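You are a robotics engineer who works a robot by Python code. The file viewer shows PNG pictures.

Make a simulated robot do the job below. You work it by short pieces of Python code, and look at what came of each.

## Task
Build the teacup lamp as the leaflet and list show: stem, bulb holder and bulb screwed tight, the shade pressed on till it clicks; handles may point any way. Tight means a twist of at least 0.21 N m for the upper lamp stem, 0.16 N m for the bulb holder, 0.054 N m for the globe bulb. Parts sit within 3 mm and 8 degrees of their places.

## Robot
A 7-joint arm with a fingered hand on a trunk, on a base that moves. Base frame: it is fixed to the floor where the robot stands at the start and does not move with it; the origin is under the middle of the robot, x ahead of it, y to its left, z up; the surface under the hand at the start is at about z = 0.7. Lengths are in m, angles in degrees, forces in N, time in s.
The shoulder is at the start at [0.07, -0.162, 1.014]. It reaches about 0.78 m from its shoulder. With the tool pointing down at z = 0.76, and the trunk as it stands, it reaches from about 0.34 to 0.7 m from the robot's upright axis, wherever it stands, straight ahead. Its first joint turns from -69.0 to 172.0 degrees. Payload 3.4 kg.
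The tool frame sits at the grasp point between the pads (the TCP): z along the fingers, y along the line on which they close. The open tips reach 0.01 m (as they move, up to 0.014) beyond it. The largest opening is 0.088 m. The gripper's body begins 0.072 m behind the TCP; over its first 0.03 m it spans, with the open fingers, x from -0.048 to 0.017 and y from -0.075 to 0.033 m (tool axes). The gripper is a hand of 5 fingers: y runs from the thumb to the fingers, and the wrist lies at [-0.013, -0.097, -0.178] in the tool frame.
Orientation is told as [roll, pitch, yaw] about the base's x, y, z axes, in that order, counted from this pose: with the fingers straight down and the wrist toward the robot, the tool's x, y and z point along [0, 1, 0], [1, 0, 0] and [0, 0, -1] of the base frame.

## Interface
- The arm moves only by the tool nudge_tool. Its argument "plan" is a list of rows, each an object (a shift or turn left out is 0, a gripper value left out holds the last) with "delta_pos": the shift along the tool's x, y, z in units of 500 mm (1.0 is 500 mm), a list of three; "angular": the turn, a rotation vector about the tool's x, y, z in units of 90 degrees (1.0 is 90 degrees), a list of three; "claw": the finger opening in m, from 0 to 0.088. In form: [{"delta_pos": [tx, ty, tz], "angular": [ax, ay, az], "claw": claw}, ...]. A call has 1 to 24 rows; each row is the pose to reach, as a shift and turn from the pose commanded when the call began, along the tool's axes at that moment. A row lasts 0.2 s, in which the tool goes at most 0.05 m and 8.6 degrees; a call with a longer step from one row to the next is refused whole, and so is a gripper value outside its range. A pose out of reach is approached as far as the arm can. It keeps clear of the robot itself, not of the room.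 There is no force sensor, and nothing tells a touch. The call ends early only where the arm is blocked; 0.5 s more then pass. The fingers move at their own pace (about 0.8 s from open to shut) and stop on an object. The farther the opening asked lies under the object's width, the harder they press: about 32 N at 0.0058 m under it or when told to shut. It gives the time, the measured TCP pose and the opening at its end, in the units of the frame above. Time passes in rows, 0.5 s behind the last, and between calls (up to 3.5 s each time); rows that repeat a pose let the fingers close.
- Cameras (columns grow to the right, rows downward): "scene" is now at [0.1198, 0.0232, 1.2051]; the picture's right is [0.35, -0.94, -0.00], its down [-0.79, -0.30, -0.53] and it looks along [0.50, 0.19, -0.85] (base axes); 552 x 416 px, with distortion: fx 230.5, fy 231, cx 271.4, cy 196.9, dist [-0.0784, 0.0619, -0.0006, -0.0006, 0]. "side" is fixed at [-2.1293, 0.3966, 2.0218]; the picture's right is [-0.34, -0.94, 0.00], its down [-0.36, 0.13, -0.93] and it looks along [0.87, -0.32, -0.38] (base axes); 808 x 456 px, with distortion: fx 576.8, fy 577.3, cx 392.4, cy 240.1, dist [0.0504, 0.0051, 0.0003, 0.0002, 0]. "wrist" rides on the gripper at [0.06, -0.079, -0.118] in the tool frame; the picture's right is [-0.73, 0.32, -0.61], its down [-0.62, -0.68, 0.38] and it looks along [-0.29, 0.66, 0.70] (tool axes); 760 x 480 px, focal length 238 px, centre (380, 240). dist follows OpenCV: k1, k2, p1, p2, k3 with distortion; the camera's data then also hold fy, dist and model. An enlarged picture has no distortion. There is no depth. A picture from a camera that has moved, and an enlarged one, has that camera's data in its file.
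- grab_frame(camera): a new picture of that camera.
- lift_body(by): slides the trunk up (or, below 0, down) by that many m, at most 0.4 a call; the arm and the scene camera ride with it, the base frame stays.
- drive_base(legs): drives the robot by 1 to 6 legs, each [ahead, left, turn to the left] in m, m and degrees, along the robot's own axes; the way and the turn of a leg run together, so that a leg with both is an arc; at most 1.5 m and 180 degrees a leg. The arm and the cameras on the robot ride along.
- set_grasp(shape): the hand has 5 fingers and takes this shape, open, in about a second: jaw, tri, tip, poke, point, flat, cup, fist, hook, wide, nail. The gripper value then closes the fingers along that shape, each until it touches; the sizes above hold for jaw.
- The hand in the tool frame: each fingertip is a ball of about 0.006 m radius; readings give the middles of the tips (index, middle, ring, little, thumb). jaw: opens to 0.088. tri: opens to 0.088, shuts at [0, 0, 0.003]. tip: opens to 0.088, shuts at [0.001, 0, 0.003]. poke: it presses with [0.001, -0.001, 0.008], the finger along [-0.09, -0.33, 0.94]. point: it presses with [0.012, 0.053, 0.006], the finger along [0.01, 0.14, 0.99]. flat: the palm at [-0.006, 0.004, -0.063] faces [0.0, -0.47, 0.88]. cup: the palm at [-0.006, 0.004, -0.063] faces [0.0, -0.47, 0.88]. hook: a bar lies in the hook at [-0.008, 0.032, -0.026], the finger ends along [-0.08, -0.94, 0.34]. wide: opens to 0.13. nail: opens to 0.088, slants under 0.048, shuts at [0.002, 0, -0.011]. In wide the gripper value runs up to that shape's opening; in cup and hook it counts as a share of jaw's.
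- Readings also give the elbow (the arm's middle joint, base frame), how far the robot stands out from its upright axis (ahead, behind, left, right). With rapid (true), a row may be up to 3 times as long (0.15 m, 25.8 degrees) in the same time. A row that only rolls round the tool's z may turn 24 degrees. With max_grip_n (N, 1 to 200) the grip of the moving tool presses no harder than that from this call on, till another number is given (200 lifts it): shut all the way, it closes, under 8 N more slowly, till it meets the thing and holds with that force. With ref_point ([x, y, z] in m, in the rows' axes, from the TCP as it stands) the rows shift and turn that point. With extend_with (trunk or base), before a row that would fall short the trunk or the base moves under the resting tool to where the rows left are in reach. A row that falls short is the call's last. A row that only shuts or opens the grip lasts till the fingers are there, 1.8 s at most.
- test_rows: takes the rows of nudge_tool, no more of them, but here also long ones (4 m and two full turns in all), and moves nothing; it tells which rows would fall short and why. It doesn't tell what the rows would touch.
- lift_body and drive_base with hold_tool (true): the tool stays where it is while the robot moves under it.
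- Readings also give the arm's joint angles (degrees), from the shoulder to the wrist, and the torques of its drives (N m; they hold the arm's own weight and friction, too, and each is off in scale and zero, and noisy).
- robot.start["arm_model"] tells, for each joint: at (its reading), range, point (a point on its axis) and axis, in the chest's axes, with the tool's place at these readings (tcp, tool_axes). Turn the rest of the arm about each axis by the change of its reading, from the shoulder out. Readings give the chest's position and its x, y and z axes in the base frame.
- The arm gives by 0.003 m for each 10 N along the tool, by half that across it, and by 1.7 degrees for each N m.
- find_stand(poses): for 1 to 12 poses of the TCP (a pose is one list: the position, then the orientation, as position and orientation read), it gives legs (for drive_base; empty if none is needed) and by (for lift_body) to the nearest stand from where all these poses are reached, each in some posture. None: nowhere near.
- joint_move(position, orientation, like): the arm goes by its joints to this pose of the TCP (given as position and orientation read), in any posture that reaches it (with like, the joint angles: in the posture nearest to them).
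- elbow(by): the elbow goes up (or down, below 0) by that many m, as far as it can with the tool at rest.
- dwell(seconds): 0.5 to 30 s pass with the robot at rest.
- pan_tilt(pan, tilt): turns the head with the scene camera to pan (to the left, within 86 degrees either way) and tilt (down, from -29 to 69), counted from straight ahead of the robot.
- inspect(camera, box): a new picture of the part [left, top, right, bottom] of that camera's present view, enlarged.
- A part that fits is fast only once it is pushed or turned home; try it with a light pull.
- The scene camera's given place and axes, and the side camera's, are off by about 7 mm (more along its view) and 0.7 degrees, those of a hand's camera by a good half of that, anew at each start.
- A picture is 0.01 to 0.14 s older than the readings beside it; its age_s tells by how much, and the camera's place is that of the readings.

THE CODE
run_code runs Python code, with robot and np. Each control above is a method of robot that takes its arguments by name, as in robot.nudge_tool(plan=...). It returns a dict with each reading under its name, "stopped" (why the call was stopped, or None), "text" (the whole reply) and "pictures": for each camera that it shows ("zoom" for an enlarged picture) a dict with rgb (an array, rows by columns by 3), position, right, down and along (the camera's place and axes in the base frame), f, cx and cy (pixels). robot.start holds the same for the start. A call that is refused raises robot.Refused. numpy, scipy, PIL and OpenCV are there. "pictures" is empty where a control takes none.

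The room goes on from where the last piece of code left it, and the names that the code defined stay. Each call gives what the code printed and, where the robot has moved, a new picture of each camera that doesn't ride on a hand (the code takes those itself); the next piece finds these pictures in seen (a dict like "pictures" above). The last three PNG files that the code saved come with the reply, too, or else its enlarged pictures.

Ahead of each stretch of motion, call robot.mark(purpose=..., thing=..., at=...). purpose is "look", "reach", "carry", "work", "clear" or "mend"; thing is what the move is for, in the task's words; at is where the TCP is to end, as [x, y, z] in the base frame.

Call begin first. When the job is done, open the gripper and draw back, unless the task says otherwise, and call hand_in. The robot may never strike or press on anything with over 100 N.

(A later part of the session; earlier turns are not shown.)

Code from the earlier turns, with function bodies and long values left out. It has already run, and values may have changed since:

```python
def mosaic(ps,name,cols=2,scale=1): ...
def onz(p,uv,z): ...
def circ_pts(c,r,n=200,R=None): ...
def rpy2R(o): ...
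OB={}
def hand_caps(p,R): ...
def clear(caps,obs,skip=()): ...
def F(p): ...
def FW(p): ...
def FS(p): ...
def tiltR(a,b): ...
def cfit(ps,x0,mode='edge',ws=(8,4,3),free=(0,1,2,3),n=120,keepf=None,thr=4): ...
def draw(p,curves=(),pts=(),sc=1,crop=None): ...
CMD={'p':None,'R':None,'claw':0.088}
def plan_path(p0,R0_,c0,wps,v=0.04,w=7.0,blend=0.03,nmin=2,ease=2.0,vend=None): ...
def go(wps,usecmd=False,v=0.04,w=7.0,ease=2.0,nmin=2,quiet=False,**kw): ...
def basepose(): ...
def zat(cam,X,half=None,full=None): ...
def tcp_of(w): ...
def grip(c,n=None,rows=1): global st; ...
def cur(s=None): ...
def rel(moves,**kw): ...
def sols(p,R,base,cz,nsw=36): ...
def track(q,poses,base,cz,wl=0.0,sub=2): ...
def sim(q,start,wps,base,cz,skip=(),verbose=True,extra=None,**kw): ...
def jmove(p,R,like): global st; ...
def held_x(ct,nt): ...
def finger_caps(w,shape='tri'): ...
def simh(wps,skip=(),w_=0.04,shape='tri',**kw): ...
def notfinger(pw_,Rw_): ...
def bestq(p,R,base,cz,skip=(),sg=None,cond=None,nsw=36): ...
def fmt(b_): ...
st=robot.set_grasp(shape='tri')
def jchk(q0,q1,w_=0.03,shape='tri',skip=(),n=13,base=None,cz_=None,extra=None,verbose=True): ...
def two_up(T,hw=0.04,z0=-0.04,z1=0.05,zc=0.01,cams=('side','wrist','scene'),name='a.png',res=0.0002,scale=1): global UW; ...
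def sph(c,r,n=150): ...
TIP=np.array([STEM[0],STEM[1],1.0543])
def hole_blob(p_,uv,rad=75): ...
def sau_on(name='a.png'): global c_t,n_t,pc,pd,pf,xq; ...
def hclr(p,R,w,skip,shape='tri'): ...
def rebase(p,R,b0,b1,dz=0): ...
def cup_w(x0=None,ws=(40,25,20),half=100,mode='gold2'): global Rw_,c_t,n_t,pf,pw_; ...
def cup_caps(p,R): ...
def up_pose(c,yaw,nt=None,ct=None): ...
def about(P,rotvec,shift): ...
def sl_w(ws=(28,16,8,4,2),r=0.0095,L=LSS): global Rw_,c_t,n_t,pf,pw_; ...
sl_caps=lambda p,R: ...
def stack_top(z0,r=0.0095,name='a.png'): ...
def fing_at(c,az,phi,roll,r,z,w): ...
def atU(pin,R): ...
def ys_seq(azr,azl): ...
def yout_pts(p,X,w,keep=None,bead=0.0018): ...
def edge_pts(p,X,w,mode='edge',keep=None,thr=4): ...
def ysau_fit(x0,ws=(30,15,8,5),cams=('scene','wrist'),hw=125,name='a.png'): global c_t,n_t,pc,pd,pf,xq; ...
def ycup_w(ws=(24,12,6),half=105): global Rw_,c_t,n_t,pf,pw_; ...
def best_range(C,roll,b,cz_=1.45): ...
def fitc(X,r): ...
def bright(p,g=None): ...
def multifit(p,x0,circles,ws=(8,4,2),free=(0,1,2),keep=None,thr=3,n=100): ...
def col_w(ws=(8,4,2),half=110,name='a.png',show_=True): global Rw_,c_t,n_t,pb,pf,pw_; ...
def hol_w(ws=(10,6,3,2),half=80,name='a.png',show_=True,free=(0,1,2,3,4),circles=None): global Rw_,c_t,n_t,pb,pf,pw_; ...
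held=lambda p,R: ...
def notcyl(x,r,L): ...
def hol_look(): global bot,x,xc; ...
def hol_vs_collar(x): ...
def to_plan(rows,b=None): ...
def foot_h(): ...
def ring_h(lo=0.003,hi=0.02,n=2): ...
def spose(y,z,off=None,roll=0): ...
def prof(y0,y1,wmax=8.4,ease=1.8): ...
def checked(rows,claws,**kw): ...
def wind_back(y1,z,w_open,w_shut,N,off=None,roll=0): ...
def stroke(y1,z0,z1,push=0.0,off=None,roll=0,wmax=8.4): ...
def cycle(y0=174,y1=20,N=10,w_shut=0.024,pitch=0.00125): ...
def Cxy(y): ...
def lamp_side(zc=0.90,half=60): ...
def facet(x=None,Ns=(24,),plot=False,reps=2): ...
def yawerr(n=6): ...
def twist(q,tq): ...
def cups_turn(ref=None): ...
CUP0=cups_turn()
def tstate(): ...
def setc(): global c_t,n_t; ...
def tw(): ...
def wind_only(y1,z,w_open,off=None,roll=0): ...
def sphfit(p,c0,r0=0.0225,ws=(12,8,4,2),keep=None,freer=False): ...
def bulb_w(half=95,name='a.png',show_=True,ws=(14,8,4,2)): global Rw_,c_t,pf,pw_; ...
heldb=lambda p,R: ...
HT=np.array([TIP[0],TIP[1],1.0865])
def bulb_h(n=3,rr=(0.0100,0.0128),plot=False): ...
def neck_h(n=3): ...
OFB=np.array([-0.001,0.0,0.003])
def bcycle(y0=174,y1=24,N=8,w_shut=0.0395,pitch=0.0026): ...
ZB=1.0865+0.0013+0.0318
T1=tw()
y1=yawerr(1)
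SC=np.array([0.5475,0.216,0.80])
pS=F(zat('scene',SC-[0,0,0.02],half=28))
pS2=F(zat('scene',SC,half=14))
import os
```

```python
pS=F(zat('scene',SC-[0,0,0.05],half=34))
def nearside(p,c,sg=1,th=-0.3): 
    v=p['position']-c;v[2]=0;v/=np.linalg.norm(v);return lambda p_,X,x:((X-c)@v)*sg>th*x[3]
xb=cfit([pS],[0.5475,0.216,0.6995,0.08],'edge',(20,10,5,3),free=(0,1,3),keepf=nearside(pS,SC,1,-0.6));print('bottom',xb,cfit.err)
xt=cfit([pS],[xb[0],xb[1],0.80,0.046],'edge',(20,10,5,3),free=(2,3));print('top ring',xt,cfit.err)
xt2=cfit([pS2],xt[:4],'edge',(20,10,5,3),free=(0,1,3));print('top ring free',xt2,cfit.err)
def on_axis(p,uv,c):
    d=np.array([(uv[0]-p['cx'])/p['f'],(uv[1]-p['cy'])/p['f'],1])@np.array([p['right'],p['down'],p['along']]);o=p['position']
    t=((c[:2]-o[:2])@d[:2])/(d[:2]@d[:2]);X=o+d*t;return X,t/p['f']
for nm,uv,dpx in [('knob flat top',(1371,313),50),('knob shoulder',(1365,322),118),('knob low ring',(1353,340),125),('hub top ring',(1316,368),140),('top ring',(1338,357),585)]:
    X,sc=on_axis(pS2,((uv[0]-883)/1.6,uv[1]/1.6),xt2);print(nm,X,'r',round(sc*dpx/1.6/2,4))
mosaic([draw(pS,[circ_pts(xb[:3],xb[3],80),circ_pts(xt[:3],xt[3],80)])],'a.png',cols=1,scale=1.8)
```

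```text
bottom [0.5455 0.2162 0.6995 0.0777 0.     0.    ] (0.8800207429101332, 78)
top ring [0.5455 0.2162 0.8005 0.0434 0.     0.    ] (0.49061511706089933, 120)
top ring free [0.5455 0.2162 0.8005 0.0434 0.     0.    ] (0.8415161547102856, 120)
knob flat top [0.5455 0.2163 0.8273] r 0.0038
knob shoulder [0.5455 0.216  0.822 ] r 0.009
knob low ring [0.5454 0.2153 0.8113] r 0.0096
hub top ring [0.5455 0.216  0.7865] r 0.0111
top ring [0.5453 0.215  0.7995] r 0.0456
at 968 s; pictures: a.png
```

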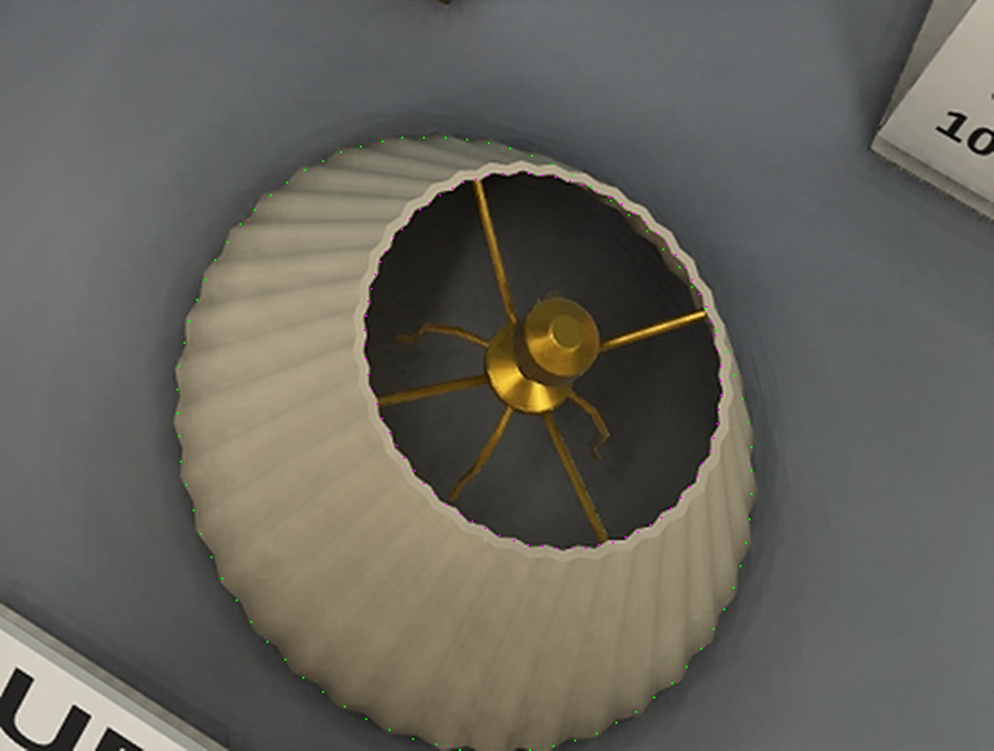

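```python
SA=np.array([0.5455,0.2162]);BT=1.143
OB['bulbL']=sph(np.array([TIP[0],TIP[1],1.1195]),0.023,120)
OB['shade']=np.vstack([circ_pts(np.r_[SA,z],0.078+(0.0445-0.078)*(z-0.7)/0.1,40) for z in np.linspace(0.7,0.8,6)])
b,cz=basepose()
for yaw in range(20,141,15):
    R_=rpy2R([0,0,yaw]);p_=np.r_[SA,0.8155]-R_@[0,0.001,0.003]
    print(yaw,'clr %.3f %s'%min(hclr(p_+[0,0,d],R_,0.036,('table','shade'))[:2] for d in np.arange(0,0.3,0.02)),[fmt(bestq(p_,R_,b,c_,skip=('table',),sg=-1,nsw=24)) for c_ in (1.25,1.33,1.40)])
for zt in (1.275,1.22,1.175):
  for yaw in range(60,161,20):
    R_=rpy2R([0,0,yaw]);p_=np.array([TIP[0],TIP[1],zt]);print(zt,yaw,fmt(bestq(p_,R_,b,1.453,sg=-1,nsw=36)))
```

```text
20 clr 0.013 leaflet ['   --', '   --', '   --']
35 clr 0.012 leaflet ['m14 [ 36  52 -91 126  -1 -67  81] ez1.08', 'm25 [ 29  46 -91 109  -9 -56  85] ez1.12', 'm38 [ 12  37 -72  90 -15 -43  76] ez1.15']
50 clr 0.009 leaflet ['m20 [  57   53 -115  124   -1  -53   84] ez1.13', 'm37 [ 30  49 -90 107  -5 -43  71] ez1.13', 'm51 [  2  35 -53  89   2 -30  35] ez1.13']
65 clr 0.014 leaflet ['m22 [  60   55 -116  122    4  -39   68] ez1.14', 'm39 [ 32  50 -89 105   6 -31  50] ez1.14', 'm58 [ 15  40 -70  86  14 -22  27] ez1.16']
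80 clr 0.027 leaflet ['m26 [  63   56 -116  118   18  -26   45] ez1.15', 'm43 [ 34  51 -89 101  30 -22  17] ez1.15', 'm62 [ 18  40 -70  82  51 -19 -20] ez1.16']
95 clr 0.046 leaflet ['m31 [  65   55 -116  113   51  -19    3] ez1.16', 'm47 [ 37  50 -89  97  66 -22 -27] ez1.15', 'm57 [ 32  41 -90  78  88 -16 -55] ez1.19']
110 clr 0.070 leaflet ['m36 [ 48  55 -90 108  82 -35 -45] ez1.12', 'm52 [ 40  48 -90  92  89 -29 -60] ez1.15', 'm54 [ 35  38 -90  72 106 -27 -83] ez1.19']
125 clr 0.098 leaflet ['m37 [ 51  52 -90 103  94 -44 -66] ez1.12', 'm41 [ 43  44 -90  86  99 -40 -80] ez1.15', 'm43 [ 37  35 -90  66 110 -38 -98] ez1.19']
140 clr 0.106 leaflet ['m35 [  68   46 -112   98  112  -42  -86] ez1.15', 'm37 [  56   39 -110   81  116  -40  -99] ez1.18', 'm38 [  47   30 -108   60  126  -42 -115] ez1.20']
1.275 60 m23 [ 114    0 -112  113   63  -54   91] ez1.57
1.275 80 m29 [ 108    6 -109  111   67  -45   63] ez1.54
1.275 100 m33 [ 101   10 -103  106   83  -42   25] ez1.51
1.275 120 m32 [ 101    9 -103   98  109  -42  -15] ez1.50
1.275 140 m29 [  99    6 -102   87  127  -52  -49] ez1.50
1.275 160 m18 [ 102   -1 -108   75  144  -63  -77] ez1.51
1.22 60 m21 [ 106   -2 -116  112   53  -55   96] ez1.53
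1.22 80 m28 [  93    8 -105  110   55  -53   61] ez1.46
1.22 100 m33 [ 87  11 -97 105  71 -48  24] ez1.43
1.22 120 m33 [ 87  10 -97  96  94 -46 -13] ez1.43
1.22 140 m28 [  92    5 -104   86  122  -49  -50] ez1.46
1.22 160 m21 [  96   -2 -110   74  140  -60  -80] ez1.47
1.175 60 m20 [  99   -3 -119  109   45  -56   98] ez1.49
1.175 80 m30 [  87    7 -107  108   48  -51   61] ez1.43
1.175 100 m33 [  81   10 -100  102   65  -46   23] ez1.40
1.175 120 m32 [ 81   9 -99  94  89 -44 -15] ez1.40
1.175 140 m28 [ 81   5 -98  83 109 -53 -49] ez1.40
1.175 160 m20 [  90   -3 -112   71  137  -58  -82] ez1.44
at 968 s; pictures: none, as the robot has not moved
```

```python
YK=110;RK=rpy2R([0,0,YK]);CTK=np.array([-0.0003,0.001,0.003]);pg=np.r_[SA,0.8150]-RK@CTK;hov=pg+[0,0,0.05]
p0=CMD['p']
wps=[(p0+[0,0,0.05],None,0.058,0.022),([0.51,0.42,1.165],rpy2R([0,0,84]),0.05),([0.545,0.27,1.05],rpy2R([0,0,104]),0.04),(hov+[0,0.003,0.07],RK,0.036),(hov,RK,0.036)]
r=simh(wps,w_=0.058,skip=('rod','stem','bulbL','holL'))
r2=sim(r['q'],(hov,RK),[(pg,RK)],b,cz,skip=('shade',))
def shade_caps(p,R):
    out=[]
    for dz_,rr in ((0.118,0.078),(0.07,0.062),(0.02,0.046)):
        P=circ_pts(p+R@[0,0,dz_],rr,12);out+=[(P[i],P[(i+1)%12],0.003) for i in range(12)]
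    return out
pT=np.array([TIP[0],TIP[1],1.277])
wp2=[(pg+[0,0,0.05],RK),(pg+[0,0.012,0.25],RK),([0.525,0.30,1.235],RK),([0.505,0.385,1.283],RK),(pT,RK),(pT-[0,0,0.1],RK)]
r3=sim(r2['q'],(pg,RK),wp2,b,cz,skip=('shade','table'),extra=shade_caps)
```

```text
q [  59   27 -142   71   38   16   17] margin 5 err 0.000 |q6|min 0 dq 10 ez 1.29 arm 0.137 leaflet hand 0.059 shade rows 17
q [  50   19 -144   50   36   26   23] margin 3 err 0.000 |q6|min 16 dq 8 ez 1.25 arm 0.122 leaflet hand 0.071 leaflet rows 4
q [ 111   -7 -137   98  127   -4  -16] margin 0 err 0.031 |q6|min 0 dq 32 ez 1.26 arm 0.125 leaflet hand 0.021 bulbL rows 21
at 968 s; pictures: none, as the robot has not moved
```

```python
def trip(YK,dz,YT,ymid=None,verbose=False):
    RK=rpy2R([0,0,YK]);RT=rpy2R([0,0,YT]);pg=np.r_[SA,0.8150]-RK@CTK;hov=pg+[0,0,0.05];p0=CMD['p'];h2=hov+[0,0,dz];y0=64
    wps=[(p0+[0,0,0.05],None,0.058,0.022),([0.51,0.42,1.165],rpy2R([0,0,y0+(YK-y0)*0.3]),0.05),([0.542,0.26,max(h2[2]+0.04,1.07)],rpy2R([0,0,y0+(YK-y0)*0.85]),0.04),(h2,RK,0.036)]
    r=simh(wps,w_=0.058,skip=('rod','stem','bulbL','holL'),verbose=verbose)
    r2=sim(r['q'],(hov,RK),[(pg,RK),(hov,RK)],b,cz-dz,skip=('shade',),verbose=verbose)
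    wp2=[([0.543,0.228,max(h2[2]+0.05,1.13)],RK),([0.525,0.30,1.245],rpy2R([0,0,(YK+YT)/2])),([0.505,0.385,1.283],RT),(pT,RT),(pT-[0,0,0.1],RT)]
    r3=sim(r2['q'],(h2,RK),wp2,b,cz,skip=('shade','table'),extra=shade_caps,verbose=verbose)
    print(YK,dz,YT,[(round(x_['m']),round(x_['q6']),round(x_['dq']),round(x_['err'],3),round(float(min(x_['hand'][0],x_['arm'][0])),3)) for x_ in (r,r2,r3)],r3['q'].round().astype(int))
    return wps,wp2
for YK,dz,YT in [(64,0.1,64),(64,0.2,64),(75,0.2,75),(55,0.15,75),(64,0.2,90),(130,0.2,130),(125,0.15,125)]: trip(YK,dz,YT)
```

```text
64 0.1 64 [(14, 35, 7, np.float64(0.0), 0.068), (29, 32, 5, np.float64(0.0), 0.014), (0, 35, 8, np.float64(0.002), 0.023)] [  89    3 -110  109   43  -61   84]
64 0.2 64 [(11, 43, 7, np.float64(0.0), 0.068), (14, 41, 4, np.float64(0.0), 0.014), (0, 43, 8, np.float64(0.001), 0.021)] [  89    3 -109  109   43  -62   83]
75 0.2 75 [(13, 33, 7, np.float64(0.0), 0.068), (17, 31, 4, np.float64(0.0), 0.022), (3, 33, 7, np.float64(0.0), 0.021)] [  92    4 -112  108   46  -51   73]
55 0.15 75 [(13, 48, 6, np.float64(0.0), 0.068), (21, 45, 4, np.float64(0.0), 0.01), (0, 48, 9, np.float64(0.004), 0.02)] [  89    5 -110  108   46  -53   71]
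64 0.2 90 [(11, 43, 7, np.float64(0.0), 0.068), (14, 41, 4, np.float64(0.0), 0.014), (2, 38, 9, np.float64(0.0), 0.021)] [  93    6 -114  105   55  -38   53]
130 0.2 130 [(0, 4, 73, np.float64(0.035), 0.068), (0, 18, 4, np.float64(0.0), 0.106), (0, 19, 7, np.float64(0.0), 0.021)] [ 108   -6 -135   89   -9   21  103]
125 0.15 125 [(0, 2, 56, np.float64(0.028), 0.068), (1, 14, 4, np.float64(0.0), 0.098), (0, 14, 11, np.float64(0.0), 0.02)] [ 108   -5 -135   92  -15   17  112]
at 968 s; pictures: none, as the robot has not moved
```

```python
def trip(YK,dz,YT,via,verbose=False,det=False):
    RK=rpy2R([0,0,YK]);RT=rpy2R([0,0,YT]);pg=np.r_[SA,0.8150]-RK@CTK;hov=pg+[0,0,0.05];p0=CMD['p'];h2=hov+[0,0,dz];y0=64
    wps=[(p0+[0,0,0.05],None,0.058,0.022),([0.53,0.42,1.16],rpy2R([0,0,y0+(YK-y0)*0.4]),0.05),([0.55,0.27,max(h2[2]+0.05,1.06)],rpy2R([0,0,y0+(YK-y0)*0.9]),0.04),(h2,RK,0.036)]
    r=simh(wps,w_=0.058,skip=('rod','stem','bulbL','holL'),verbose=verbose)
    r2=sim(r['q'],(hov,RK),[(pg,RK),(hov,RK)],b,cz-dz,skip=('shade',),verbose=verbose)
    wp2=[(v_[:3],rpy2R([0,0,YK+(YT-YK)*v_[3]])) for v_ in via]+[(pT,RT),(pT-[0,0,0.1],RT)]
    r3=sim(r2['q'],(h2,RK),wp2,b,cz,skip=('shade','table'),extra=shade_caps,verbose=verbose)
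    print(YK,dz,YT,[(round(x_['m']),round(x_['q6']),round(x_['dq']),round(float(x_['err']),3),round(float(min(x_['hand'][0],x_['arm'][0])),3)) for x_ in (r,r2,r3)],r3['q'].round().astype(int))
    if det:
        rows=plan_path(h2,RK,0,wp2);o=track(r2['q'],[(x_[0],x_[1]) for x_ in rows],b,cz)
        for x_,rw in zip(o,rows): print(rw[0],x_[0].round().astype(int))
    return wps,wp2
via=[(0.575,0.27,1.13,0.3),(0.60,0.37,1.245,0.8),(0.565,0.43,1.283,1.0)]
for YK,dz,YT in [(75,0.12,95),(80,0.12,100),(75,0.15,100),(80,0.15,105),(70,0.1,100)]: trip(YK,dz,YT,via)
_=trip(76,0.13,100,via,True,True)
```

```text
75 0.12 95 [(15, 27, 7, 0.0, 0.068), (29, 24, 4, 0.0, 0.022), (0, 2, 57, 0.023, 0.019)] [ 115  -10 -140  104   21  -11  107]
80 0.12 100 [(15, 23, 7, 0.0, 0.068), (28, 20, 4, 0.0, 0.027), (0, 1, 44, 0.031, 0.019)] [ 115  -10 -141  102    8   -6  116]
75 0.15 100 [(15, 29, 7, 0.0, 0.068), (26, 27, 4, 0.0, 0.022), (0, 1, 59, 0.026, 0.018)] [ 115  -10 -140  102   11   -7  112]
80 0.15 105 [(15, 25, 7, 0.0, 0.068), (25, 23, 4, 0.0, 0.027), (0, 1, 49, 0.034, 0.018)] [ 114   -9 -140  101    4   -2  115]
70 0.1 100 [(15, 29, 7, 0.0, 0.068), (31, 26, 5, 0.0, 0.018), (0, 1, 46, 0.034, 0.023)] [ 115  -10 -140  102   12   -7  112]
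q [  61   53 -119  114    5  -27   60] margin 15 err 0.000 |q6|min 27 dq 7 ez 1.34 arm 0.184 leaflet hand 0.068 colL rows 14
q [  61   53 -119  114    5  -27   60] margin 28 err 0.000 |q6|min 24 dq 4 ez 1.19 arm 0.072 leaflet hand 0.023 leaflet rows 5
q [ 115  -10 -141  102   10   -7  114] margin 0 err 0.033 |q6|min 1 dq 38 ez 1.35 arm 0.167 wall hand 0.019 bulbL rows 17
76 0.13 100 [(15, 27, 7, 0.0, 0.068), (28, 24, 4, 0.0, 0.023), (0, 1, 38, 0.033, 0.019)] [ 115  -10 -141  102   10   -7  114]
[0.5471 0.2191 1.0072] [  63   53 -120  115    7  -27   59]
[0.553  0.2298 1.0331] [  70   52 -123  118   13  -28   57]
[0.5609 0.2444 1.0682] [  80   50 -127  121   22  -28   54]
[0.5689 0.2591 1.1032] [  89   48 -130  123   30  -27   51]
[0.5762 0.2777 1.1359] [  98   44 -134  123   39  -24   48]
[0.5828 0.3011 1.1658] [ 106   38 -137  121   49  -19   45]
[0.5891 0.3263 1.1947] [ 115   29 -142  118   60  -11   41]
[0.5948 0.3515 1.2234] [ 125   18 -147  114   35    2   75]
[0.592  0.3783 1.2483] [ 126   15 -147  110    0    7  113]
[0.5781 0.407  1.2681] [ 129   10 -146  108    5   10  112]
[0.5558 0.434  1.2791] [ 130    5 -144  106    9   11  113]
[0.5269 0.4581 1.2802] [ 131   -1 -141  106   11    8  115]
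[0.4986 0.479  1.2746] [ 131   -6 -139  106   13    5  117]
[0.4842 0.4896 1.2527] [ 128   -9 -138  106   14    1  117]
[0.4825 0.4909 1.2158] [ 122  -10 -139  105   12   -3  116]
[0.4825 0.4909 1.1872] [ 117  -10 -140  103   11   -6  114]
[0.4825 0.4909 1.177 ] [ 115  -10 -141  102   10   -7  114]
at 968 s; pictures: none, as the robot has not moved
```

```python
via=[(0.548,0.222,0.95,0.0),(0.57,0.27,1.13,0.3),(0.58,0.37,1.245,0.8),(0.555,0.43,1.283,1.0)]
for YK,YT in ((70,100),(90,100),(105,105),(120,120)):
  RK=rpy2R([0,0,YK]);RT=rpy2R([0,0,YT]);pg=np.r_[SA,0.8150]-RK@CTK
  S=[x_ for x_ in sols(pg,RK,b,1.453,24) if x_[3]>10 and x_[0][5]<0]
  for x_ in S[::2]:
    wp2=[(v_[:3],rpy2R([0,0,YK+(YT-YK)*v_[3]])) for v_ in via]+[(pT,RT),(pT-[0,0,0.1],RT)]
    r3=sim(x_[0],(pg,RK),wp2,b,1.453,skip=('shade','table'),extra=shade_caps,verbose=False)
    print(YK,YT,x_[0].round().astype(int),'ez %.2f'%x_[1][2],'->',round(r3['m']),round(r3['q6']),round(r3['dq']),round(float(r3['err']),3),'arm %.3f %s'%r3['arm'][:2],r3['q'].round().astype(int))
```

```text
70 100 [ -5   3   2  67  45 -44 -76] ez 1.14 -> 0 44 14 0.0 arm 0.035 leaflet [ 47   4 -61 102  49 -80   0]
70 100 [ -1 -12  28  67  32 -55 -94] ez 1.15 -> 0 55 18 0.0 arm 0.037 leaflet [ 47   4 -61 102  49 -80   0]
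70 100 [  34   33 -108   67  -47  -12  108] ez 1.22 -> 0 2 18 0.017 arm 0.060 leaflet [ 114   -9 -139  103   27   -7   95]
70 100 [ 16  33 -72  67  37 -10  -1] ez 1.19 -> 1 10 11 0.0 arm 0.057 leaflet [ 52   7 -67 102  52 -75   4]
70 100 [  2  24 -39  67  56 -23 -45] ez 1.17 -> 0 23 11 0.0 arm 0.046 leaflet [ 47   4 -61 102  49 -80   0]
70 100 [ -5  10 -11  67  50 -38 -66] ez 1.15 -> 0 38 12 0.0 arm 0.037 leaflet [ 47   4 -61 102  49 -80   0]
90 100 [  1   4   2  60  48 -57 -94] ez 1.15 -> 0 57 12 0.0 arm 0.053 leaflet [ 47   4 -61 102  49 -80   0]
90 100 [   5   -9   29   60   29  -67 -109] ez 1.15 -> 0 67 16 0.0 arm 0.055 leaflet [ 47   4 -61 102  49 -80   0]
90 100 [ 20  31 -72  60  99 -19 -77] ez 1.20 -> 8 15 21 0.0 arm 0.086 leaflet [ 62  10 -78 102  57 -65  11]
90 100 [  8  24 -40  60  75 -35 -79] ez 1.17 -> 0 35 12 0.0 arm 0.069 leaflet [ 47   4 -61 102  49 -80   0]
90 100 [  1  11 -11  60  57 -50 -88] ez 1.15 -> 0 50 12 0.0 arm 0.056 leaflet [ 47   4 -61 102  49 -80   0]
105 105 [   6    5    2   54   47  -65 -107] ez 1.15 -> 0 65 12 0.0 arm 0.068 leaflet [ 48   4 -60 101  52 -80  -7]
105 105 [  38   29 -107   54  154  -20 -118] ez 1.22 -> 0 0 17 0.038 arm 0.115 leaflet [ 115  -10 -141  101  161    2  -42]
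105 105 [ 24  29 -73  54 107 -31 -97] ez 1.20 -> 17 26 15 0.0 arm 0.105 leaflet [ 71  11 -87 101  66 -56   9]
105 105 [ 12  22 -41  54  80 -46 -95] ez 1.17 -> 0 46 12 0.0 arm 0.087 leaflet [ 48   4 -60 101  52 -80  -7]
105 105 [   7   11  -12   54   58  -59 -102] ez 1.15 -> 0 59 12 0.0 arm 0.072 leaflet [ 48   4 -60 101  52 -80  -7]
120 120 [  39   25 -107   45  146  -33 -123] ez 1.22 -> 5 13 13 0.0 arm 0.135 leaflet [ 108   -4 -134   94  154  -13  -54]
120 120 [  28   25  -74   45  109  -43 -110] ez 1.20 -> 14 39 13 0.0 arm 0.123 leaflet [ 71  10 -86  94  81 -56 -16]
120 120 [  18   19  -42   45   80  -55 -109] ez 1.18 -> 0 55 13 0.0 arm 0.104 leaflet [ 50   3 -60  94  64 -80 -24]
120 120 [  13   10  -13   45   56  -67 -114] ez 1.16 -> 0 67 13 0.0 arm 0.090 leaflet [ 50   3 -60  94  64 -80 -24]
at 968 s; pictures: none, as the robot has not moved
```

```python
YK=110;RK=rpy2R([0,0,YK]);pg=np.r_[SA,0.8150]-RK@CTK;hov=pg+[0,0,0.055]
r=simh([(CMD['p']+[0,0,0.03],None),(CMD['p']+[0.012,-0.015,0.056],None)],w_=0.058,skip=('rod','stem','bulbL','holL'))
S=[x_ for x_ in sols(hov,RK,b,cz,72) if x_[3]>10 and x_[0][5]<0 and -90<x_[0][2]<-68]
for x_ in S:
    wp2=[(pg,RK)]+[(v_[:3],RK) for v_ in via]+[(pT,RK),(pT-[0,0,0.1],RK)]
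    r3=sim(x_[0],(hov,RK),wp2,b,cz,skip=('shade','table'),extra=shade_caps,verbose=False);print(x_[0].round().astype(int),'->',round(r3['m']),round(r3['q6']),round(r3['dq']),r3['hand'][:2],r3['q'].round().astype(int))
QH=min(S,key=lambda t:abs(t[0][2]+78))[0]
print(jchk(r['q'],QH,w_=0.04))
```

```text
q [  83    8 -103  112   41  -67   76] margin 14 err 0.000 |q6|min 64 dq 3 ez 1.38 arm 0.198 wall hand 0.071 colL rows 4
[ 31  38 -84  72 101 -30 -81] -> 20 28 13 (np.float64(0.020609620649950082), 'bulbL') [ 74  11 -90  99  73 -52   2]
[ 28  38 -77  72  96 -33 -80] -> 14 32 13 (np.float64(0.020609620649950082), 'bulbL') [ 68  10 -84  99  70 -58  -1]
[ 25  37 -71  72  92 -36 -80] -> 9 35 12 (np.float64(0.020609620649950082), 'bulbL') [ 63  10 -78  99  67 -63  -3]
0.0 [0.493 0.476 1.179] [-0. -0. 64.] hand 0.030 bulbL arm 0.190 bulbL
0.08 [0.499 0.463 1.155] [ 0.  5. 70.] hand 0.006 bulbL arm 0.175 bulbL
0.17 [0.503 0.45  1.131] [ 2.  8. 75.] hand -0.004 bulbL arm 0.161 bulbL
0.25 [0.507 0.436 1.107] [ 4. 10. 81.] hand -0.002 bulbL arm 0.149 bulbL
0.33 [0.511 0.422 1.083] [ 7. 11. 87.] hand 0.007 bulbL arm 0.141 bulbL
0.42 [0.515 0.405 1.058] [ 9. 10. 93.] hand 0.024 colL arm 0.138 bulbL
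0.5 [0.519 0.388 1.033] [10.  9. 97.] hand 0.031 colL arm 0.143 bulbL
0.58 [0.523 0.368 1.007] [ 11.   6. 101.] hand 0.037 ysauL arm 0.156 bulbL
0.67 [0.528 0.345 0.98 ] [ 11.   4. 103.] hand 0.046 ysauL arm 0.176 bulbL
0.75 [0.532 0.319 0.953] [  9.   2. 106.] hand 0.070 ysauL arm 0.193 wall
0.83 [0.537 0.289 0.926] [  7.   0. 107.] hand 0.105 gsau arm 0.184 leaflet
0.92 [0.542 0.254 0.899] [  4.  -1. 109.] hand 0.091 shade arm 0.160 leaflet
1.0 [0.546 0.214 0.873] [  0.   0. 110.] hand 0.065 shade arm 0.135 leaflet
[-0.0043  0.1354]
at 968 s; pictures: none, as the robot has not moved
```

```python
wps=[(CMD['p']+[0,0,0.042],None,0.058,0.022),(CMD['p']+[0.02,-0.035,0.055],None,0.05),([0.54,0.35,1.15],rpy2R([0,0,72]),0.036)]
r=simh(wps,w_=0.058,skip=('rod','stem','holL'))
QH=min(S,key=lambda t:abs(t[0][2]+85))[0]
cl=jchk(r['q'],QH,w_=0.036);print(cl)
rows=plan_path(CMD['p'],CMD['R'],0.058,wps)
print([round(float(clear(finger_caps(c_)(p_,R_)+hand_caps(p_,R_),{'b':OB['bulbL']})[0]),3) for p_,R_,c_ in rows])
```

```text
q [  83   35 -112  126   35  -51   64] margin 15 err 0.000 |q6|min 51 dq 8 ez 1.38 arm 0.140 bulbL hand 0.006 bulbL rows 8
0.0 [0.54 0.35 1.15] [ 0. -0. 72.] hand 0.099 bulbL arm 0.211 wall
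0.08 [0.544 0.344 1.127] [-0.  3. 77.] hand 0.095 bulbL arm 0.215 wall
0.17 [0.546 0.338 1.104] [ 0.  6. 81.] hand 0.095 bulbL arm 0.221 wall
0.25 [0.547 0.331 1.081] [ 1.  8. 86.] hand 0.100 bulbL arm 0.217 bulbL
0.33 [0.548 0.324 1.059] [ 3.  9. 91.] hand 0.106 colL arm 0.212 bulbL
0.42 [0.548 0.316 1.037] [ 4.  9. 95.] hand 0.101 ysauL arm 0.207 wall
0.5 [0.548 0.308 1.015] [ 5.  8. 99.] hand 0.097 ysauL arm 0.201 wall
0.58 [0.548 0.298 0.992] [  6.   6. 102.] hand 0.098 ysauL arm 0.198 wall
0.67 [0.547 0.286 0.969] [  6.   4. 105.] hand 0.105 ysauL arm 0.196 wall
0.75 [0.547 0.273 0.945] [  5.   3. 107.] hand 0.120 ysauL arm 0.198 wall
0.83 [0.547 0.257 0.922] [  4.   1. 108.] hand 0.112 leaflet arm 0.181 leaflet
0.92 [0.547 0.237 0.897] [  2.   0. 109.] hand 0.087 shade arm 0.160 leaflet
1.0 [0.546 0.214 0.873] [  0.   0. 110.] hand 0.066 shade arm 0.137 leaflet
[0.0655 0.1373]
[0.006, 0.012, 0.02, 0.026, 0.042, 0.068, 0.091, 0.099]
at 968 s; pictures: none, as the robot has not moved
```

```python
robot.mark(purpose='clear',thing='globe bulb',at=[0.54,0.35,1.15])
go(wps,usecmd=True)
pBs=FS(zat('side',HT+[0,0,0.03],half=22));pBc=F(zat('scene',HT+[0,0,0.03],half=24))
robot.mark(purpose='reach',thing='pleated shade',at=[float(v) for v in pg])
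jmove(hov,RK,QH)
z=zat('wrist',np.r_[SA,0.80],half=85);pf=FW(z);pw_,Rw_=tcp_of(z);nf=notfinger(pw_,Rw_)
mosaic([pf['rgb'],robot.grab_frame(camera='wrist')['pictures']['wrist']['rgb'],pBs['rgb'],pBc['rgb']],'a.png',cols=2)
```

```text
t 969.7 pos [0.5385, 0.3506, 1.1463] rpy [0.1, 0.2, 71.9] w 0.0357 q [82.9, 34.0, -112.2, 126.3, 34.6, -51.7, 64.4] elbow [0.6188, 0.0289, 1.4131] chest z 1.456 stopped None
  rows 8 err mm [-0.8  0.5 -3.2] deg [-0.16  0.14 -0.02]
t 973.2 pos [0.5466, 0.2159, 0.8773] rpy [0.2, 0.2, 109.8] w 0.0351 q [31.1, 38.8, -83.0, 74.0, 97.9, -29.8, -78.4] elbow [0.5074, -0.0426, 1.2356] chest z 1.4547 stopped None
err [0.8 1.3 4.1] [-0.19  0.06 -0.14]
at 973 s; pictures: scene, side, a.png
```

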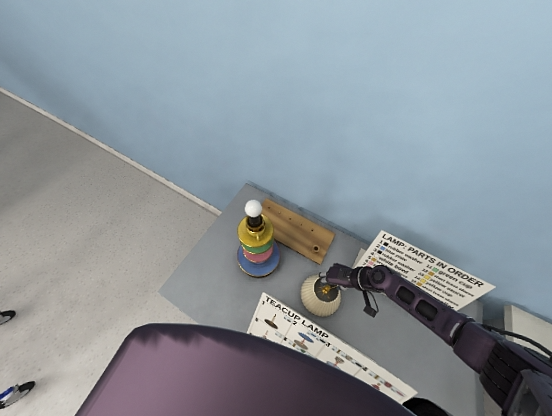

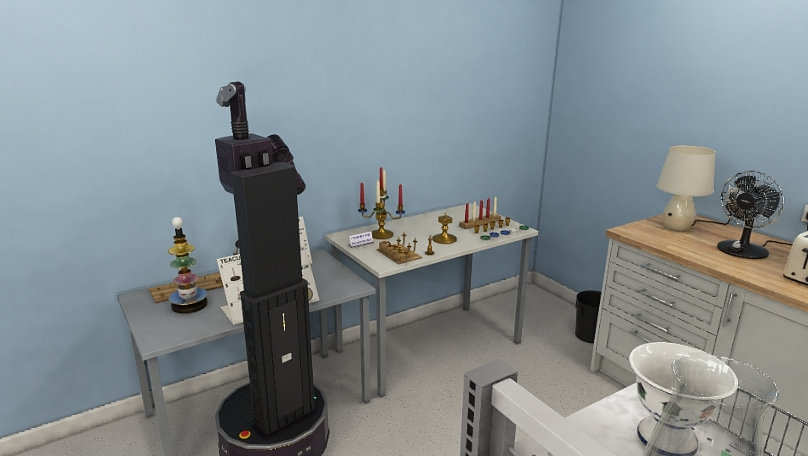

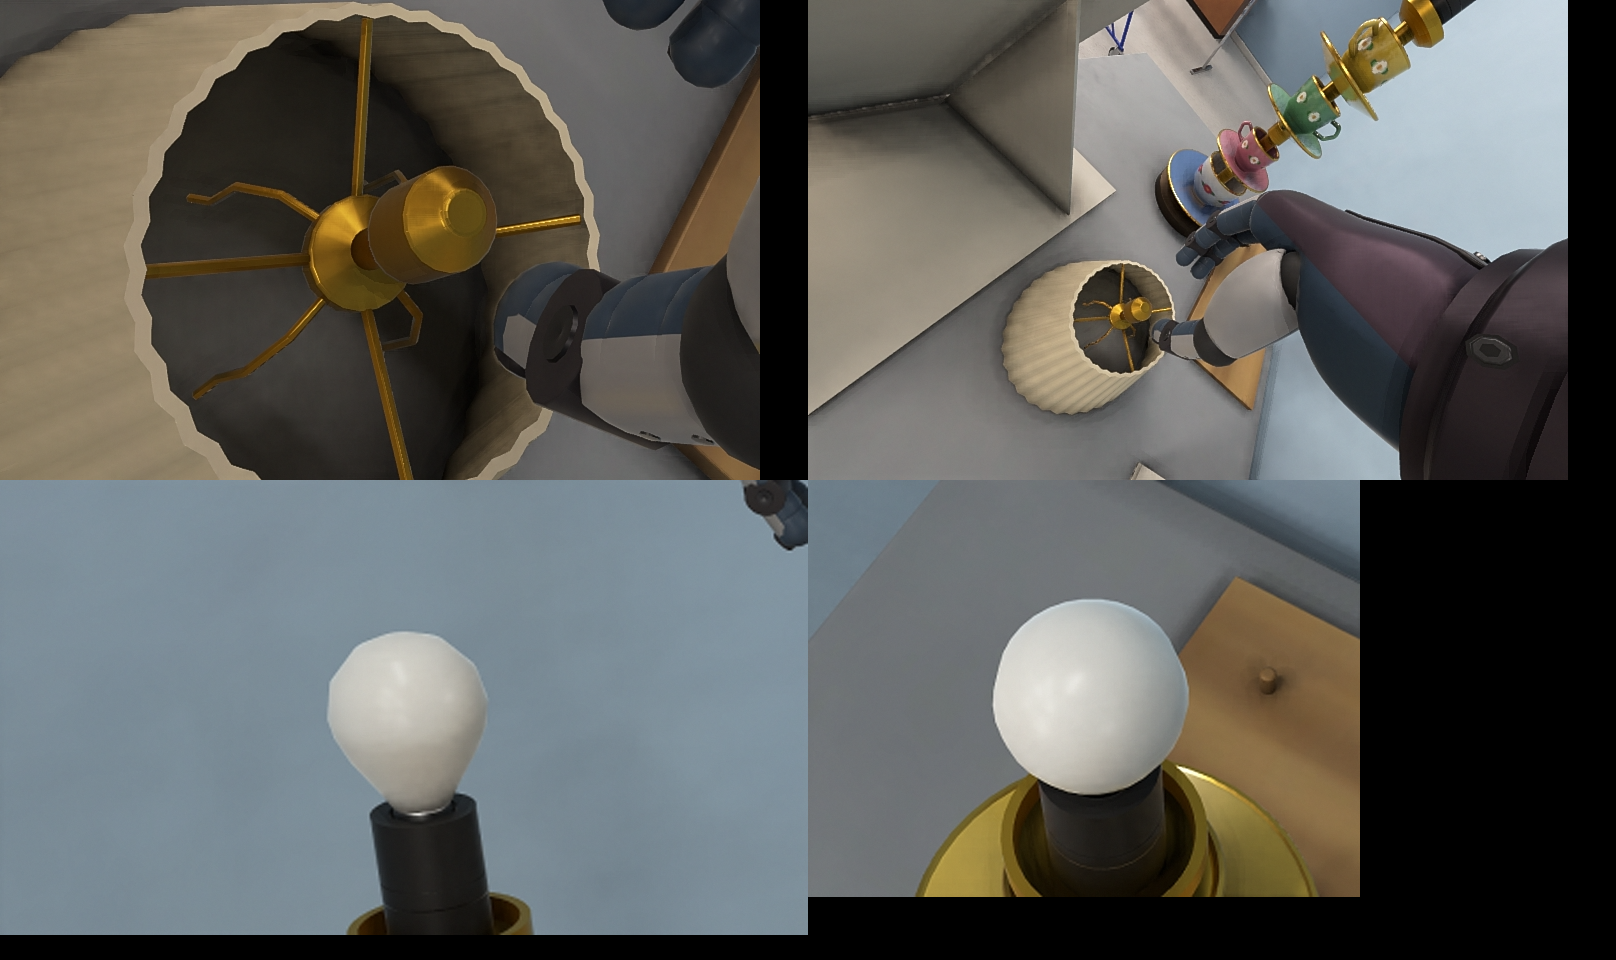

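```python
kf=lambda p,X,x:nf(p,X)
xr=cfit([pf],[SA[0],SA[1],0.8005,0.0434],'edge',(20,10,5,3),free=(0,1,2),keepf=kf);print('top ring',xr,cfit.err)
Cs=[circ_pts(xr[:3],xr[3],80)]
for nm,uv,r0,side in [('flat top',(465,214),0.0038,0),('shoulder',(451,219),0.009,0),('low ring',(412,230),0.009,1),('hub',(360,252),0.011,1)]:
    X,sc=on_axis(pf,uv,xr);c=np.r_[xr[:2],X[2]]
    y=cfit([pf],list(c)+[r0],'edge',(8,4,2),free=(2,3) if not side else (2,),keepf=nearside(pf,c,1,0.2) if side else None);print(nm,X,y[:4],cfit.err);Cs.append(circ_pts(y[:3],y[3],50))
# clip wire: lies in an upright plane through the axis
def on_plane(p,uv,c,az):
    d=np.array([(uv[0]-p['cx'])/p['f'],(uv[1]-p['cy'])/p['f'],1])@np.array([p['right'],p['down'],p['along']]);o=p['position'];n=np.array([-np.sin(az),np.cos(az),0])
    X=o+d*((c[:3]-o)@n)/(d@n);return round(float(np.hypot(*(X-c[:3])[:2])),4),round(float(X[2]),4)
sp=[np.ravel(onz(pf,np.array(u,float),0.797)) for u in [(367,20),(146,272),(580,218)]];azs=[np.arctan2(*(s_-xr[:3])[1::-1]) for s_ in sp];print(np.degrees(azs))
a0=np.angle(np.mean(np.exp(4j*np.array(azs))))/4;cand=[a0+np.pi/4+k*np.pi/2 for k in range(4)]
azw=np.angle(np.exp(1j*azs[0])+np.exp(1j*azs[1]));azw=min(cand,key=lambda a:abs(np.angle(np.exp(1j*(a-azw)))));print('wire az',np.degrees(azw))
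print([on_plane(pf,u,xr,azw) for u in [(318,215),(282,195),(235,187),(212,200),(190,198)]])
print([on_plane(pf,u,xr,azw+np.pi/2) for u in [(322,303),(285,342),(245,372),(222,378),(197,394)]],[on_plane(pf,u,xr,azw-np.pi/2) for u in [(322,303),(197,394)]])
mosaic([draw(pf,Cs)],'a.png',cols=1,scale=1.6)
```

```text
top ring [0.5466 0.218  0.8    0.0434 0.     0.    ] (1.0518035435916688, 87)
flat top [0.5468 0.218  0.8267] [0.5466 0.218  0.827  0.0039] (0.30118243307672987, 106)
shoulder [0.5467 0.218  0.8218] [0.5466 0.218  0.822  0.0089] (0.16507930081728536, 120)
low ring [0.5462 0.2182 0.8073] [0.5466 0.218  0.8081 0.009 ] (0.1994988367725863, 52)
hub [0.5465 0.2181 0.7844] [0.5466 0.218  0.7866 0.011 ] (0.34450793110543365, 52)
[ 147.5338 -122.3908   57.5348]
wire az 192.55926468932896
[(0.0112, 0.7846), (0.0184, 0.7802), (0.0248, 0.7672), (0.0249, 0.753), (0.0279, 0.7451)]
[(0.0117, 0.7842), (0.0195, 0.7792), (0.0248, 0.7678), (0.0249, 0.7547), (0.0277, 0.745)] [(0.0117, 0.7842), (0.0277, 0.745)]
at 973 s; pictures: a.png
```

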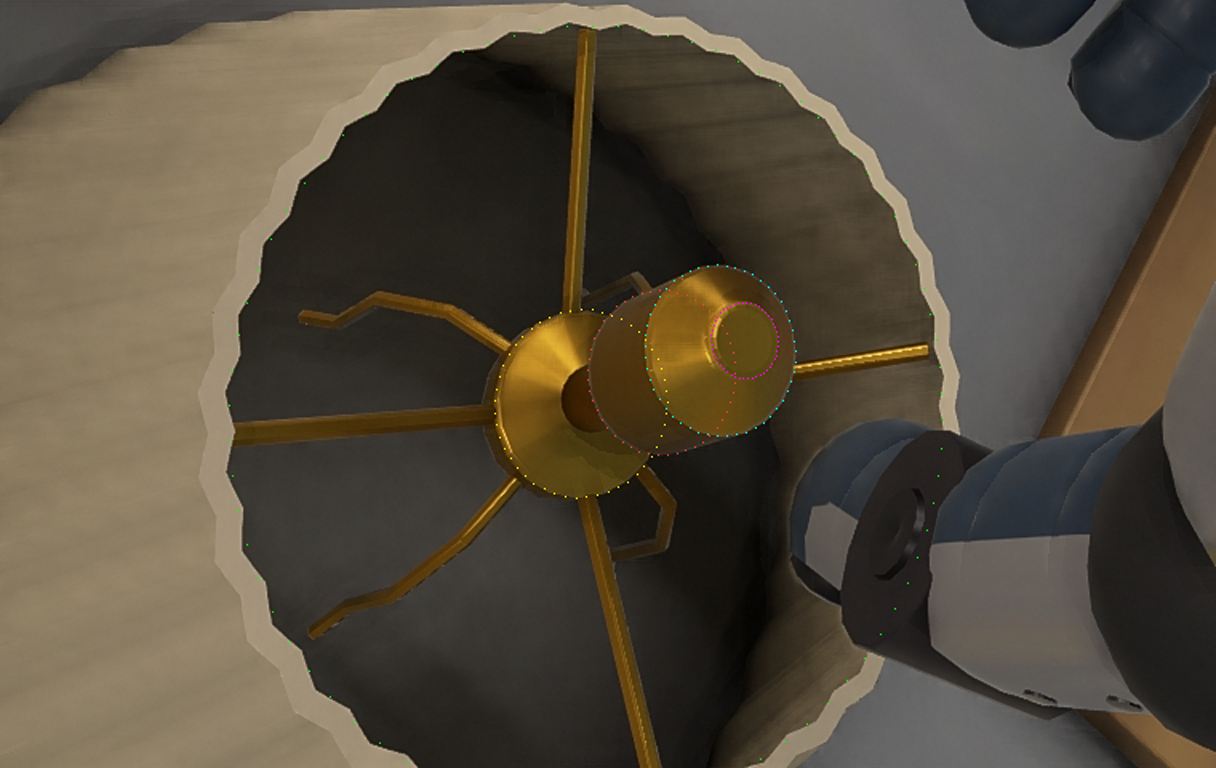

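```python
KN=np.array([xr[0],xr[1],0.822]);CTK=np.array([-0.0003,0.0012,-0.0062])
d=Rw_@(Rw_.T@(KN-pw_)-CTK);print(d,'cmd err now',cur()[0]-CMD['p'])
go([(CMD['p']+d+[0,0,0.0025],RK,0.029)],usecmd=True,v=0.016)
SHM=[(0,0.009,0),(0.005,0.0039,0),(-0.022,0.0434,0),(-0.0354,0.011,1)]
c_t=CTK.copy();n_t=np.array([0,0,-1.])
def sh_w(ws=(20,12,8,4,2),half=120,name='a.png',show_=True,free=(0,1,2,3,4),circles=None):
    global pf,c_t,n_t,pw_,Rw_
    x0=held_x(c_t,n_t);z=zat('wrist',x0[:3]-[0,0,0.02],half=half);pf=FW(z);pw_,Rw_=tcp_of(z);x0[:3]+=pw_-cur()[0];nf=notfinger(pw_,Rw_)
    x=multifit(pf,x0,circles or SHM,ws=ws,free=free,keep=nf,n=140);c_t=Rw_.T@(x[:3]-pw_);n_t=Rw_.T@tiltR(*x[3:])[:,2]
    print('shoulder',x[:3],'tilt',np.degrees(x[3:]).round(1),multifit.err,'c_t',c_t,'n_t',n_t,np.array(st['fingertips'])[[0,1,4]].tolist())
    if show_: mosaic([draw(pf,multifit.C)],name,cols=1,scale=1.3)
    return x
x=sh_w(free=(0,1,2))
```

```text
[ 0.0006 -0.0002 -0.0611] cmd err now [0.0008 0.0013 0.0041]
t 975.6 pos [0.5466, 0.2154, 0.8177] rpy [0.2, 0.2, 109.8] w 0.0277 q [25.1, 27.1, -73.2, 50.1, 108.3, -35.2, -102.0] elbow [0.4784, 0.0044, 1.2017] chest z 1.4547 stopped None
  rows 6 err mm [1.3 0.8 3.7] deg [-0.17  0.07 -0.12]
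shoulder [0.5467 0.218  0.8228] tilt [-0.2  0.1] (0.39, 390) c_t [ 0.001   0.0023 -0.0044] n_t [-0.0014  0.0011 -1.    ] [[0.0068, 0.0194, 0.0042], [-0.0068, 0.0203, 0.0028], [0.0003, -0.021, 0.0037]]
at 976 s; pictures: scene, side, a.png
```

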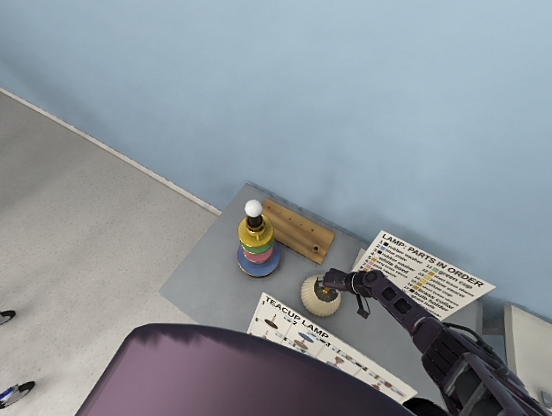

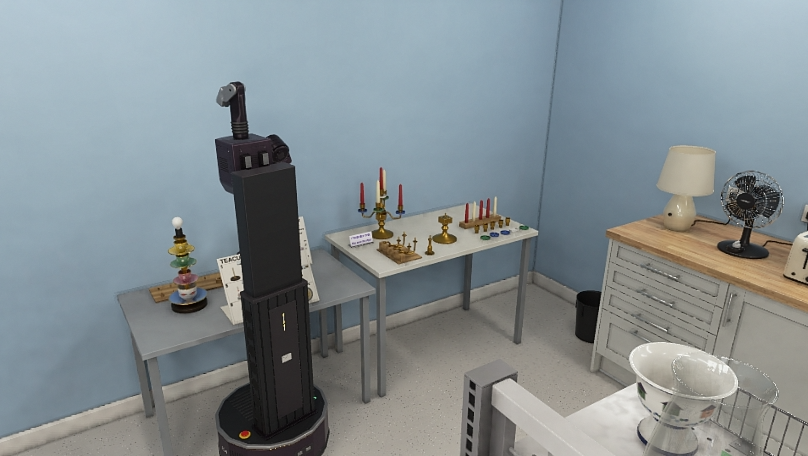

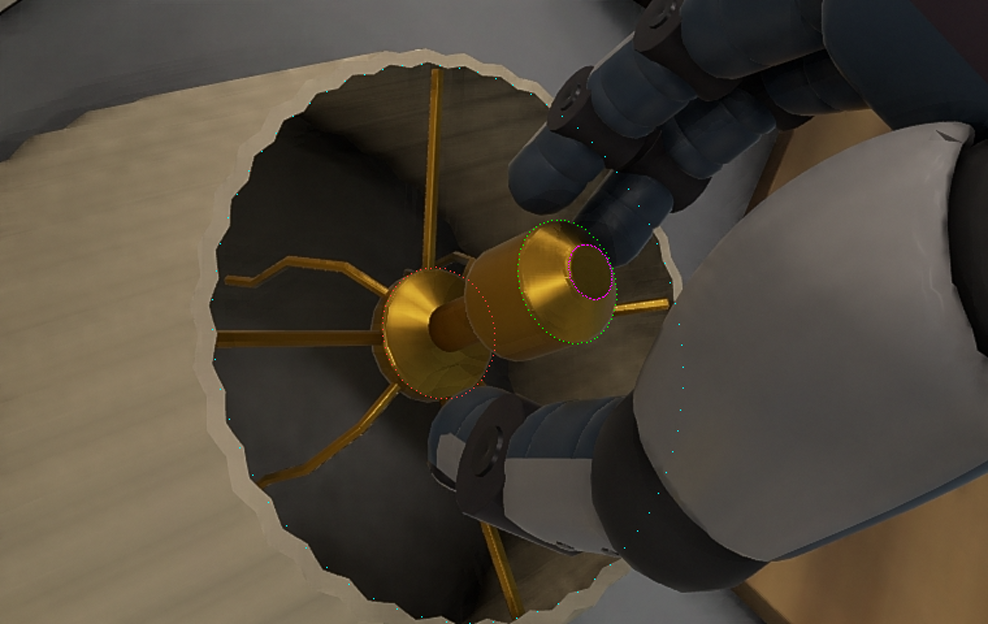

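```python
d=Rw_@(c_t-np.array([0.0002,0.0012,-0.006]));print(d)
go([(CMD['p']+d,RK,0.023)],usecmd=True,quiet=True,max_grip_n=13)
grip(0.0122,13)
robot.mark(purpose='carry',thing='pleated shade',at=[0.4825,0.4909,1.18])
c_t=np.array([0.0002,0.0012,-0.006])
rel([[0,0,0.035]],v=0.012)
OB.pop('shade',None)
x=sh_w()
```

```text
[-0.0011  0.0008 -0.0016]
grip w 0.0135 tips [[0.0083, 0.0113, 0.0027], [-0.0082, 0.0122, 0.0025], [-0.0208, -0.0056, -0.0509], [-0.0296, -0.007, -0.0564], [-0.0001, -0.0102, 0.0022]] stopped None
t 979.4 pos [0.5441, 0.2163, 0.8526] rpy [0.2, 0.2, 109.8] w 0.0125 q [28.9, 34.6, -81.1, 65.4, 103.5, -30.4, -87.7] elbow [0.4964, -0.0255, 1.2204] chest z 1.4544 stopped None
  rows 5 err mm [-0.4  0.7  4.6] deg [-0.19  0.1  -0.19]
shoulder [0.5459 0.2187 0.8574] tilt [-1.3 -0.1] (0.36, 318) c_t [-0.0013  0.0017 -0.0051] n_t [-0.0037  0.0208 -0.9998] [[0.0083, 0.0113, 0.0027], [-0.0073, 0.0126, 0.0027], [-0.0002, -0.0122, 0.0017]]
at 979 s; pictures: scene, side, a.png
```

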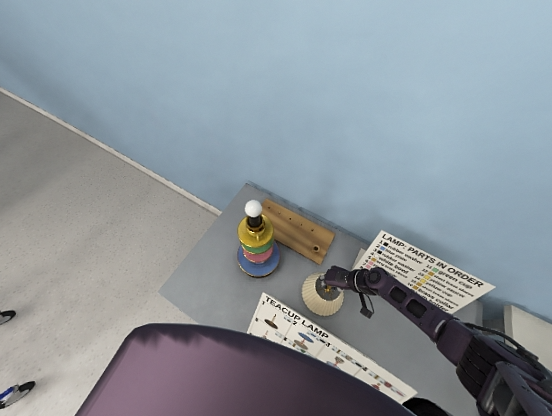

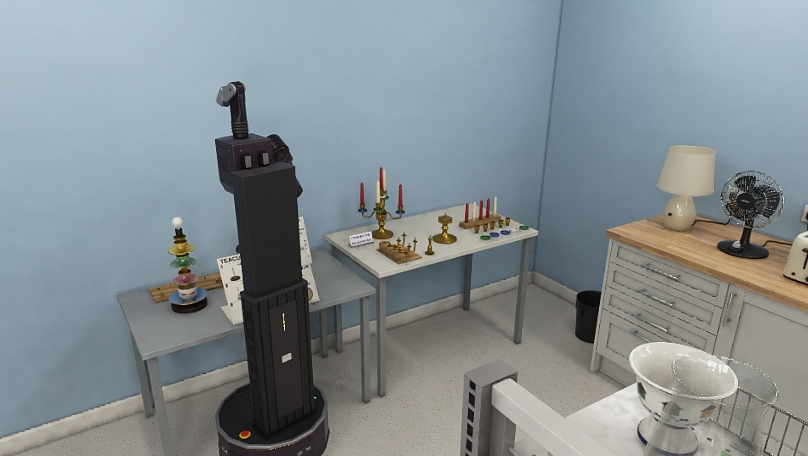

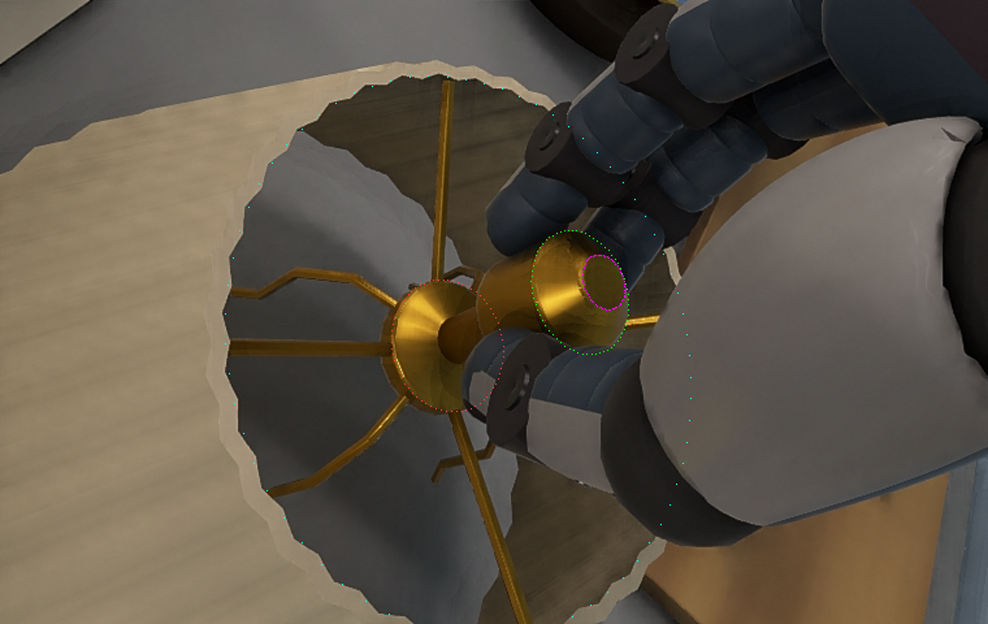

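```python
pS_,RS_=up_pose([TIP[0],TIP[1],1.143+0.008+0.077+0.003],110)
wps=[([0.548,0.222,0.95],RS_),([0.57,0.265,1.13],RS_),([0.575,0.35,1.255],RS_),([0.55,0.42,1.288],RS_),([pS_[0]+0.004,pS_[1]-0.004,1.286],RS_),(pS_,RS_,None,0.02)]
b,cz=basepose();r=sim(st['joint angles'],(CMD['p'],CMD['R']),wps,b,cz,skip=('table',),extra=shade_caps,v=0.035)
rows=plan_path(CMD['p'],CMD['R'],0,wps,v=0.035);print(len(rows),[round(float(clear(shade_caps(p_,R_),OB,('table',))[0]),3) for p_,R_,_ in rows])
t_=robot.test_rows(plan=to_plan(rows[-24:]))['text'];print(t_[:200])
if r['m']>8 and r['err']<1e-3 and r['q6']>15 and r['hand'][0]>0.012 and t_.startswith('every'):
    go(wps,usecmd=True,v=0.035)
    x=sh_w(name='b.png')
    two_up(np.array([TIP[0],TIP[1],1.143]),hw=0.09,z0=-0.10,z1=0.11,zc=0.0,cams=('side','scene'),res=0.0003)
```

```text
q [ 77  12 -86 102  76 -56   4] margin 19 err 0.000 |q6|min 29 dq 10 ez 1.22 arm 0.128 leaflet hand 0.024 bulbL rows 23
23 [0.055, 0.07, 0.097, 0.108, 0.106, 0.099, 0.095, 0.092, 0.102, 0.1, 0.101, 0.096, 0.076, 0.057, 0.039, 0.026, 0.024, 0.037, 0.051, 0.052, 0.049, 0.046, 0.043]
every row is in reach
fingertips at the last pose, as now bent (base frame): [[0.471, 0.496, 1.226], [0.485, 0.504, 1.227], [0.503, 0.491, 1.284], [0.513, 0.494, 1.288], [0.486, 0.478, 1.227]]
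t 985.3 pos [0.4824, 0.4893, 1.2291] rpy [-0.1, -1.1, 110.0] w 0.0119 q [76.3, 11.6, -84.0, 103.0, 75.1, -58.0, 3.8] elbow [0.6017, 0.1519, 1.3835] chest z 1.4534 stopped None
  rows 23 err mm [0.4 0.2 3.1] deg [-0.09  0.07  0.01]
shoulder [0.483  0.4913 1.2332] tilt [-1.2  0.2] (0.41, 311) c_t [-0.0015  0.002  -0.0044] n_t [-0.0129  0.0388 -0.9992] [[0.0075, 0.0104, 0.0029], [-0.0067, 0.0123, 0.0034], [-0.0001, -0.0111, 0.0017]]
side l [ 0.04 -1.  ] elev 18.6
scene l [ 0.78 -0.63] elev 58.6
at 985 s; pictures: scene, side, b.png, a.png
```

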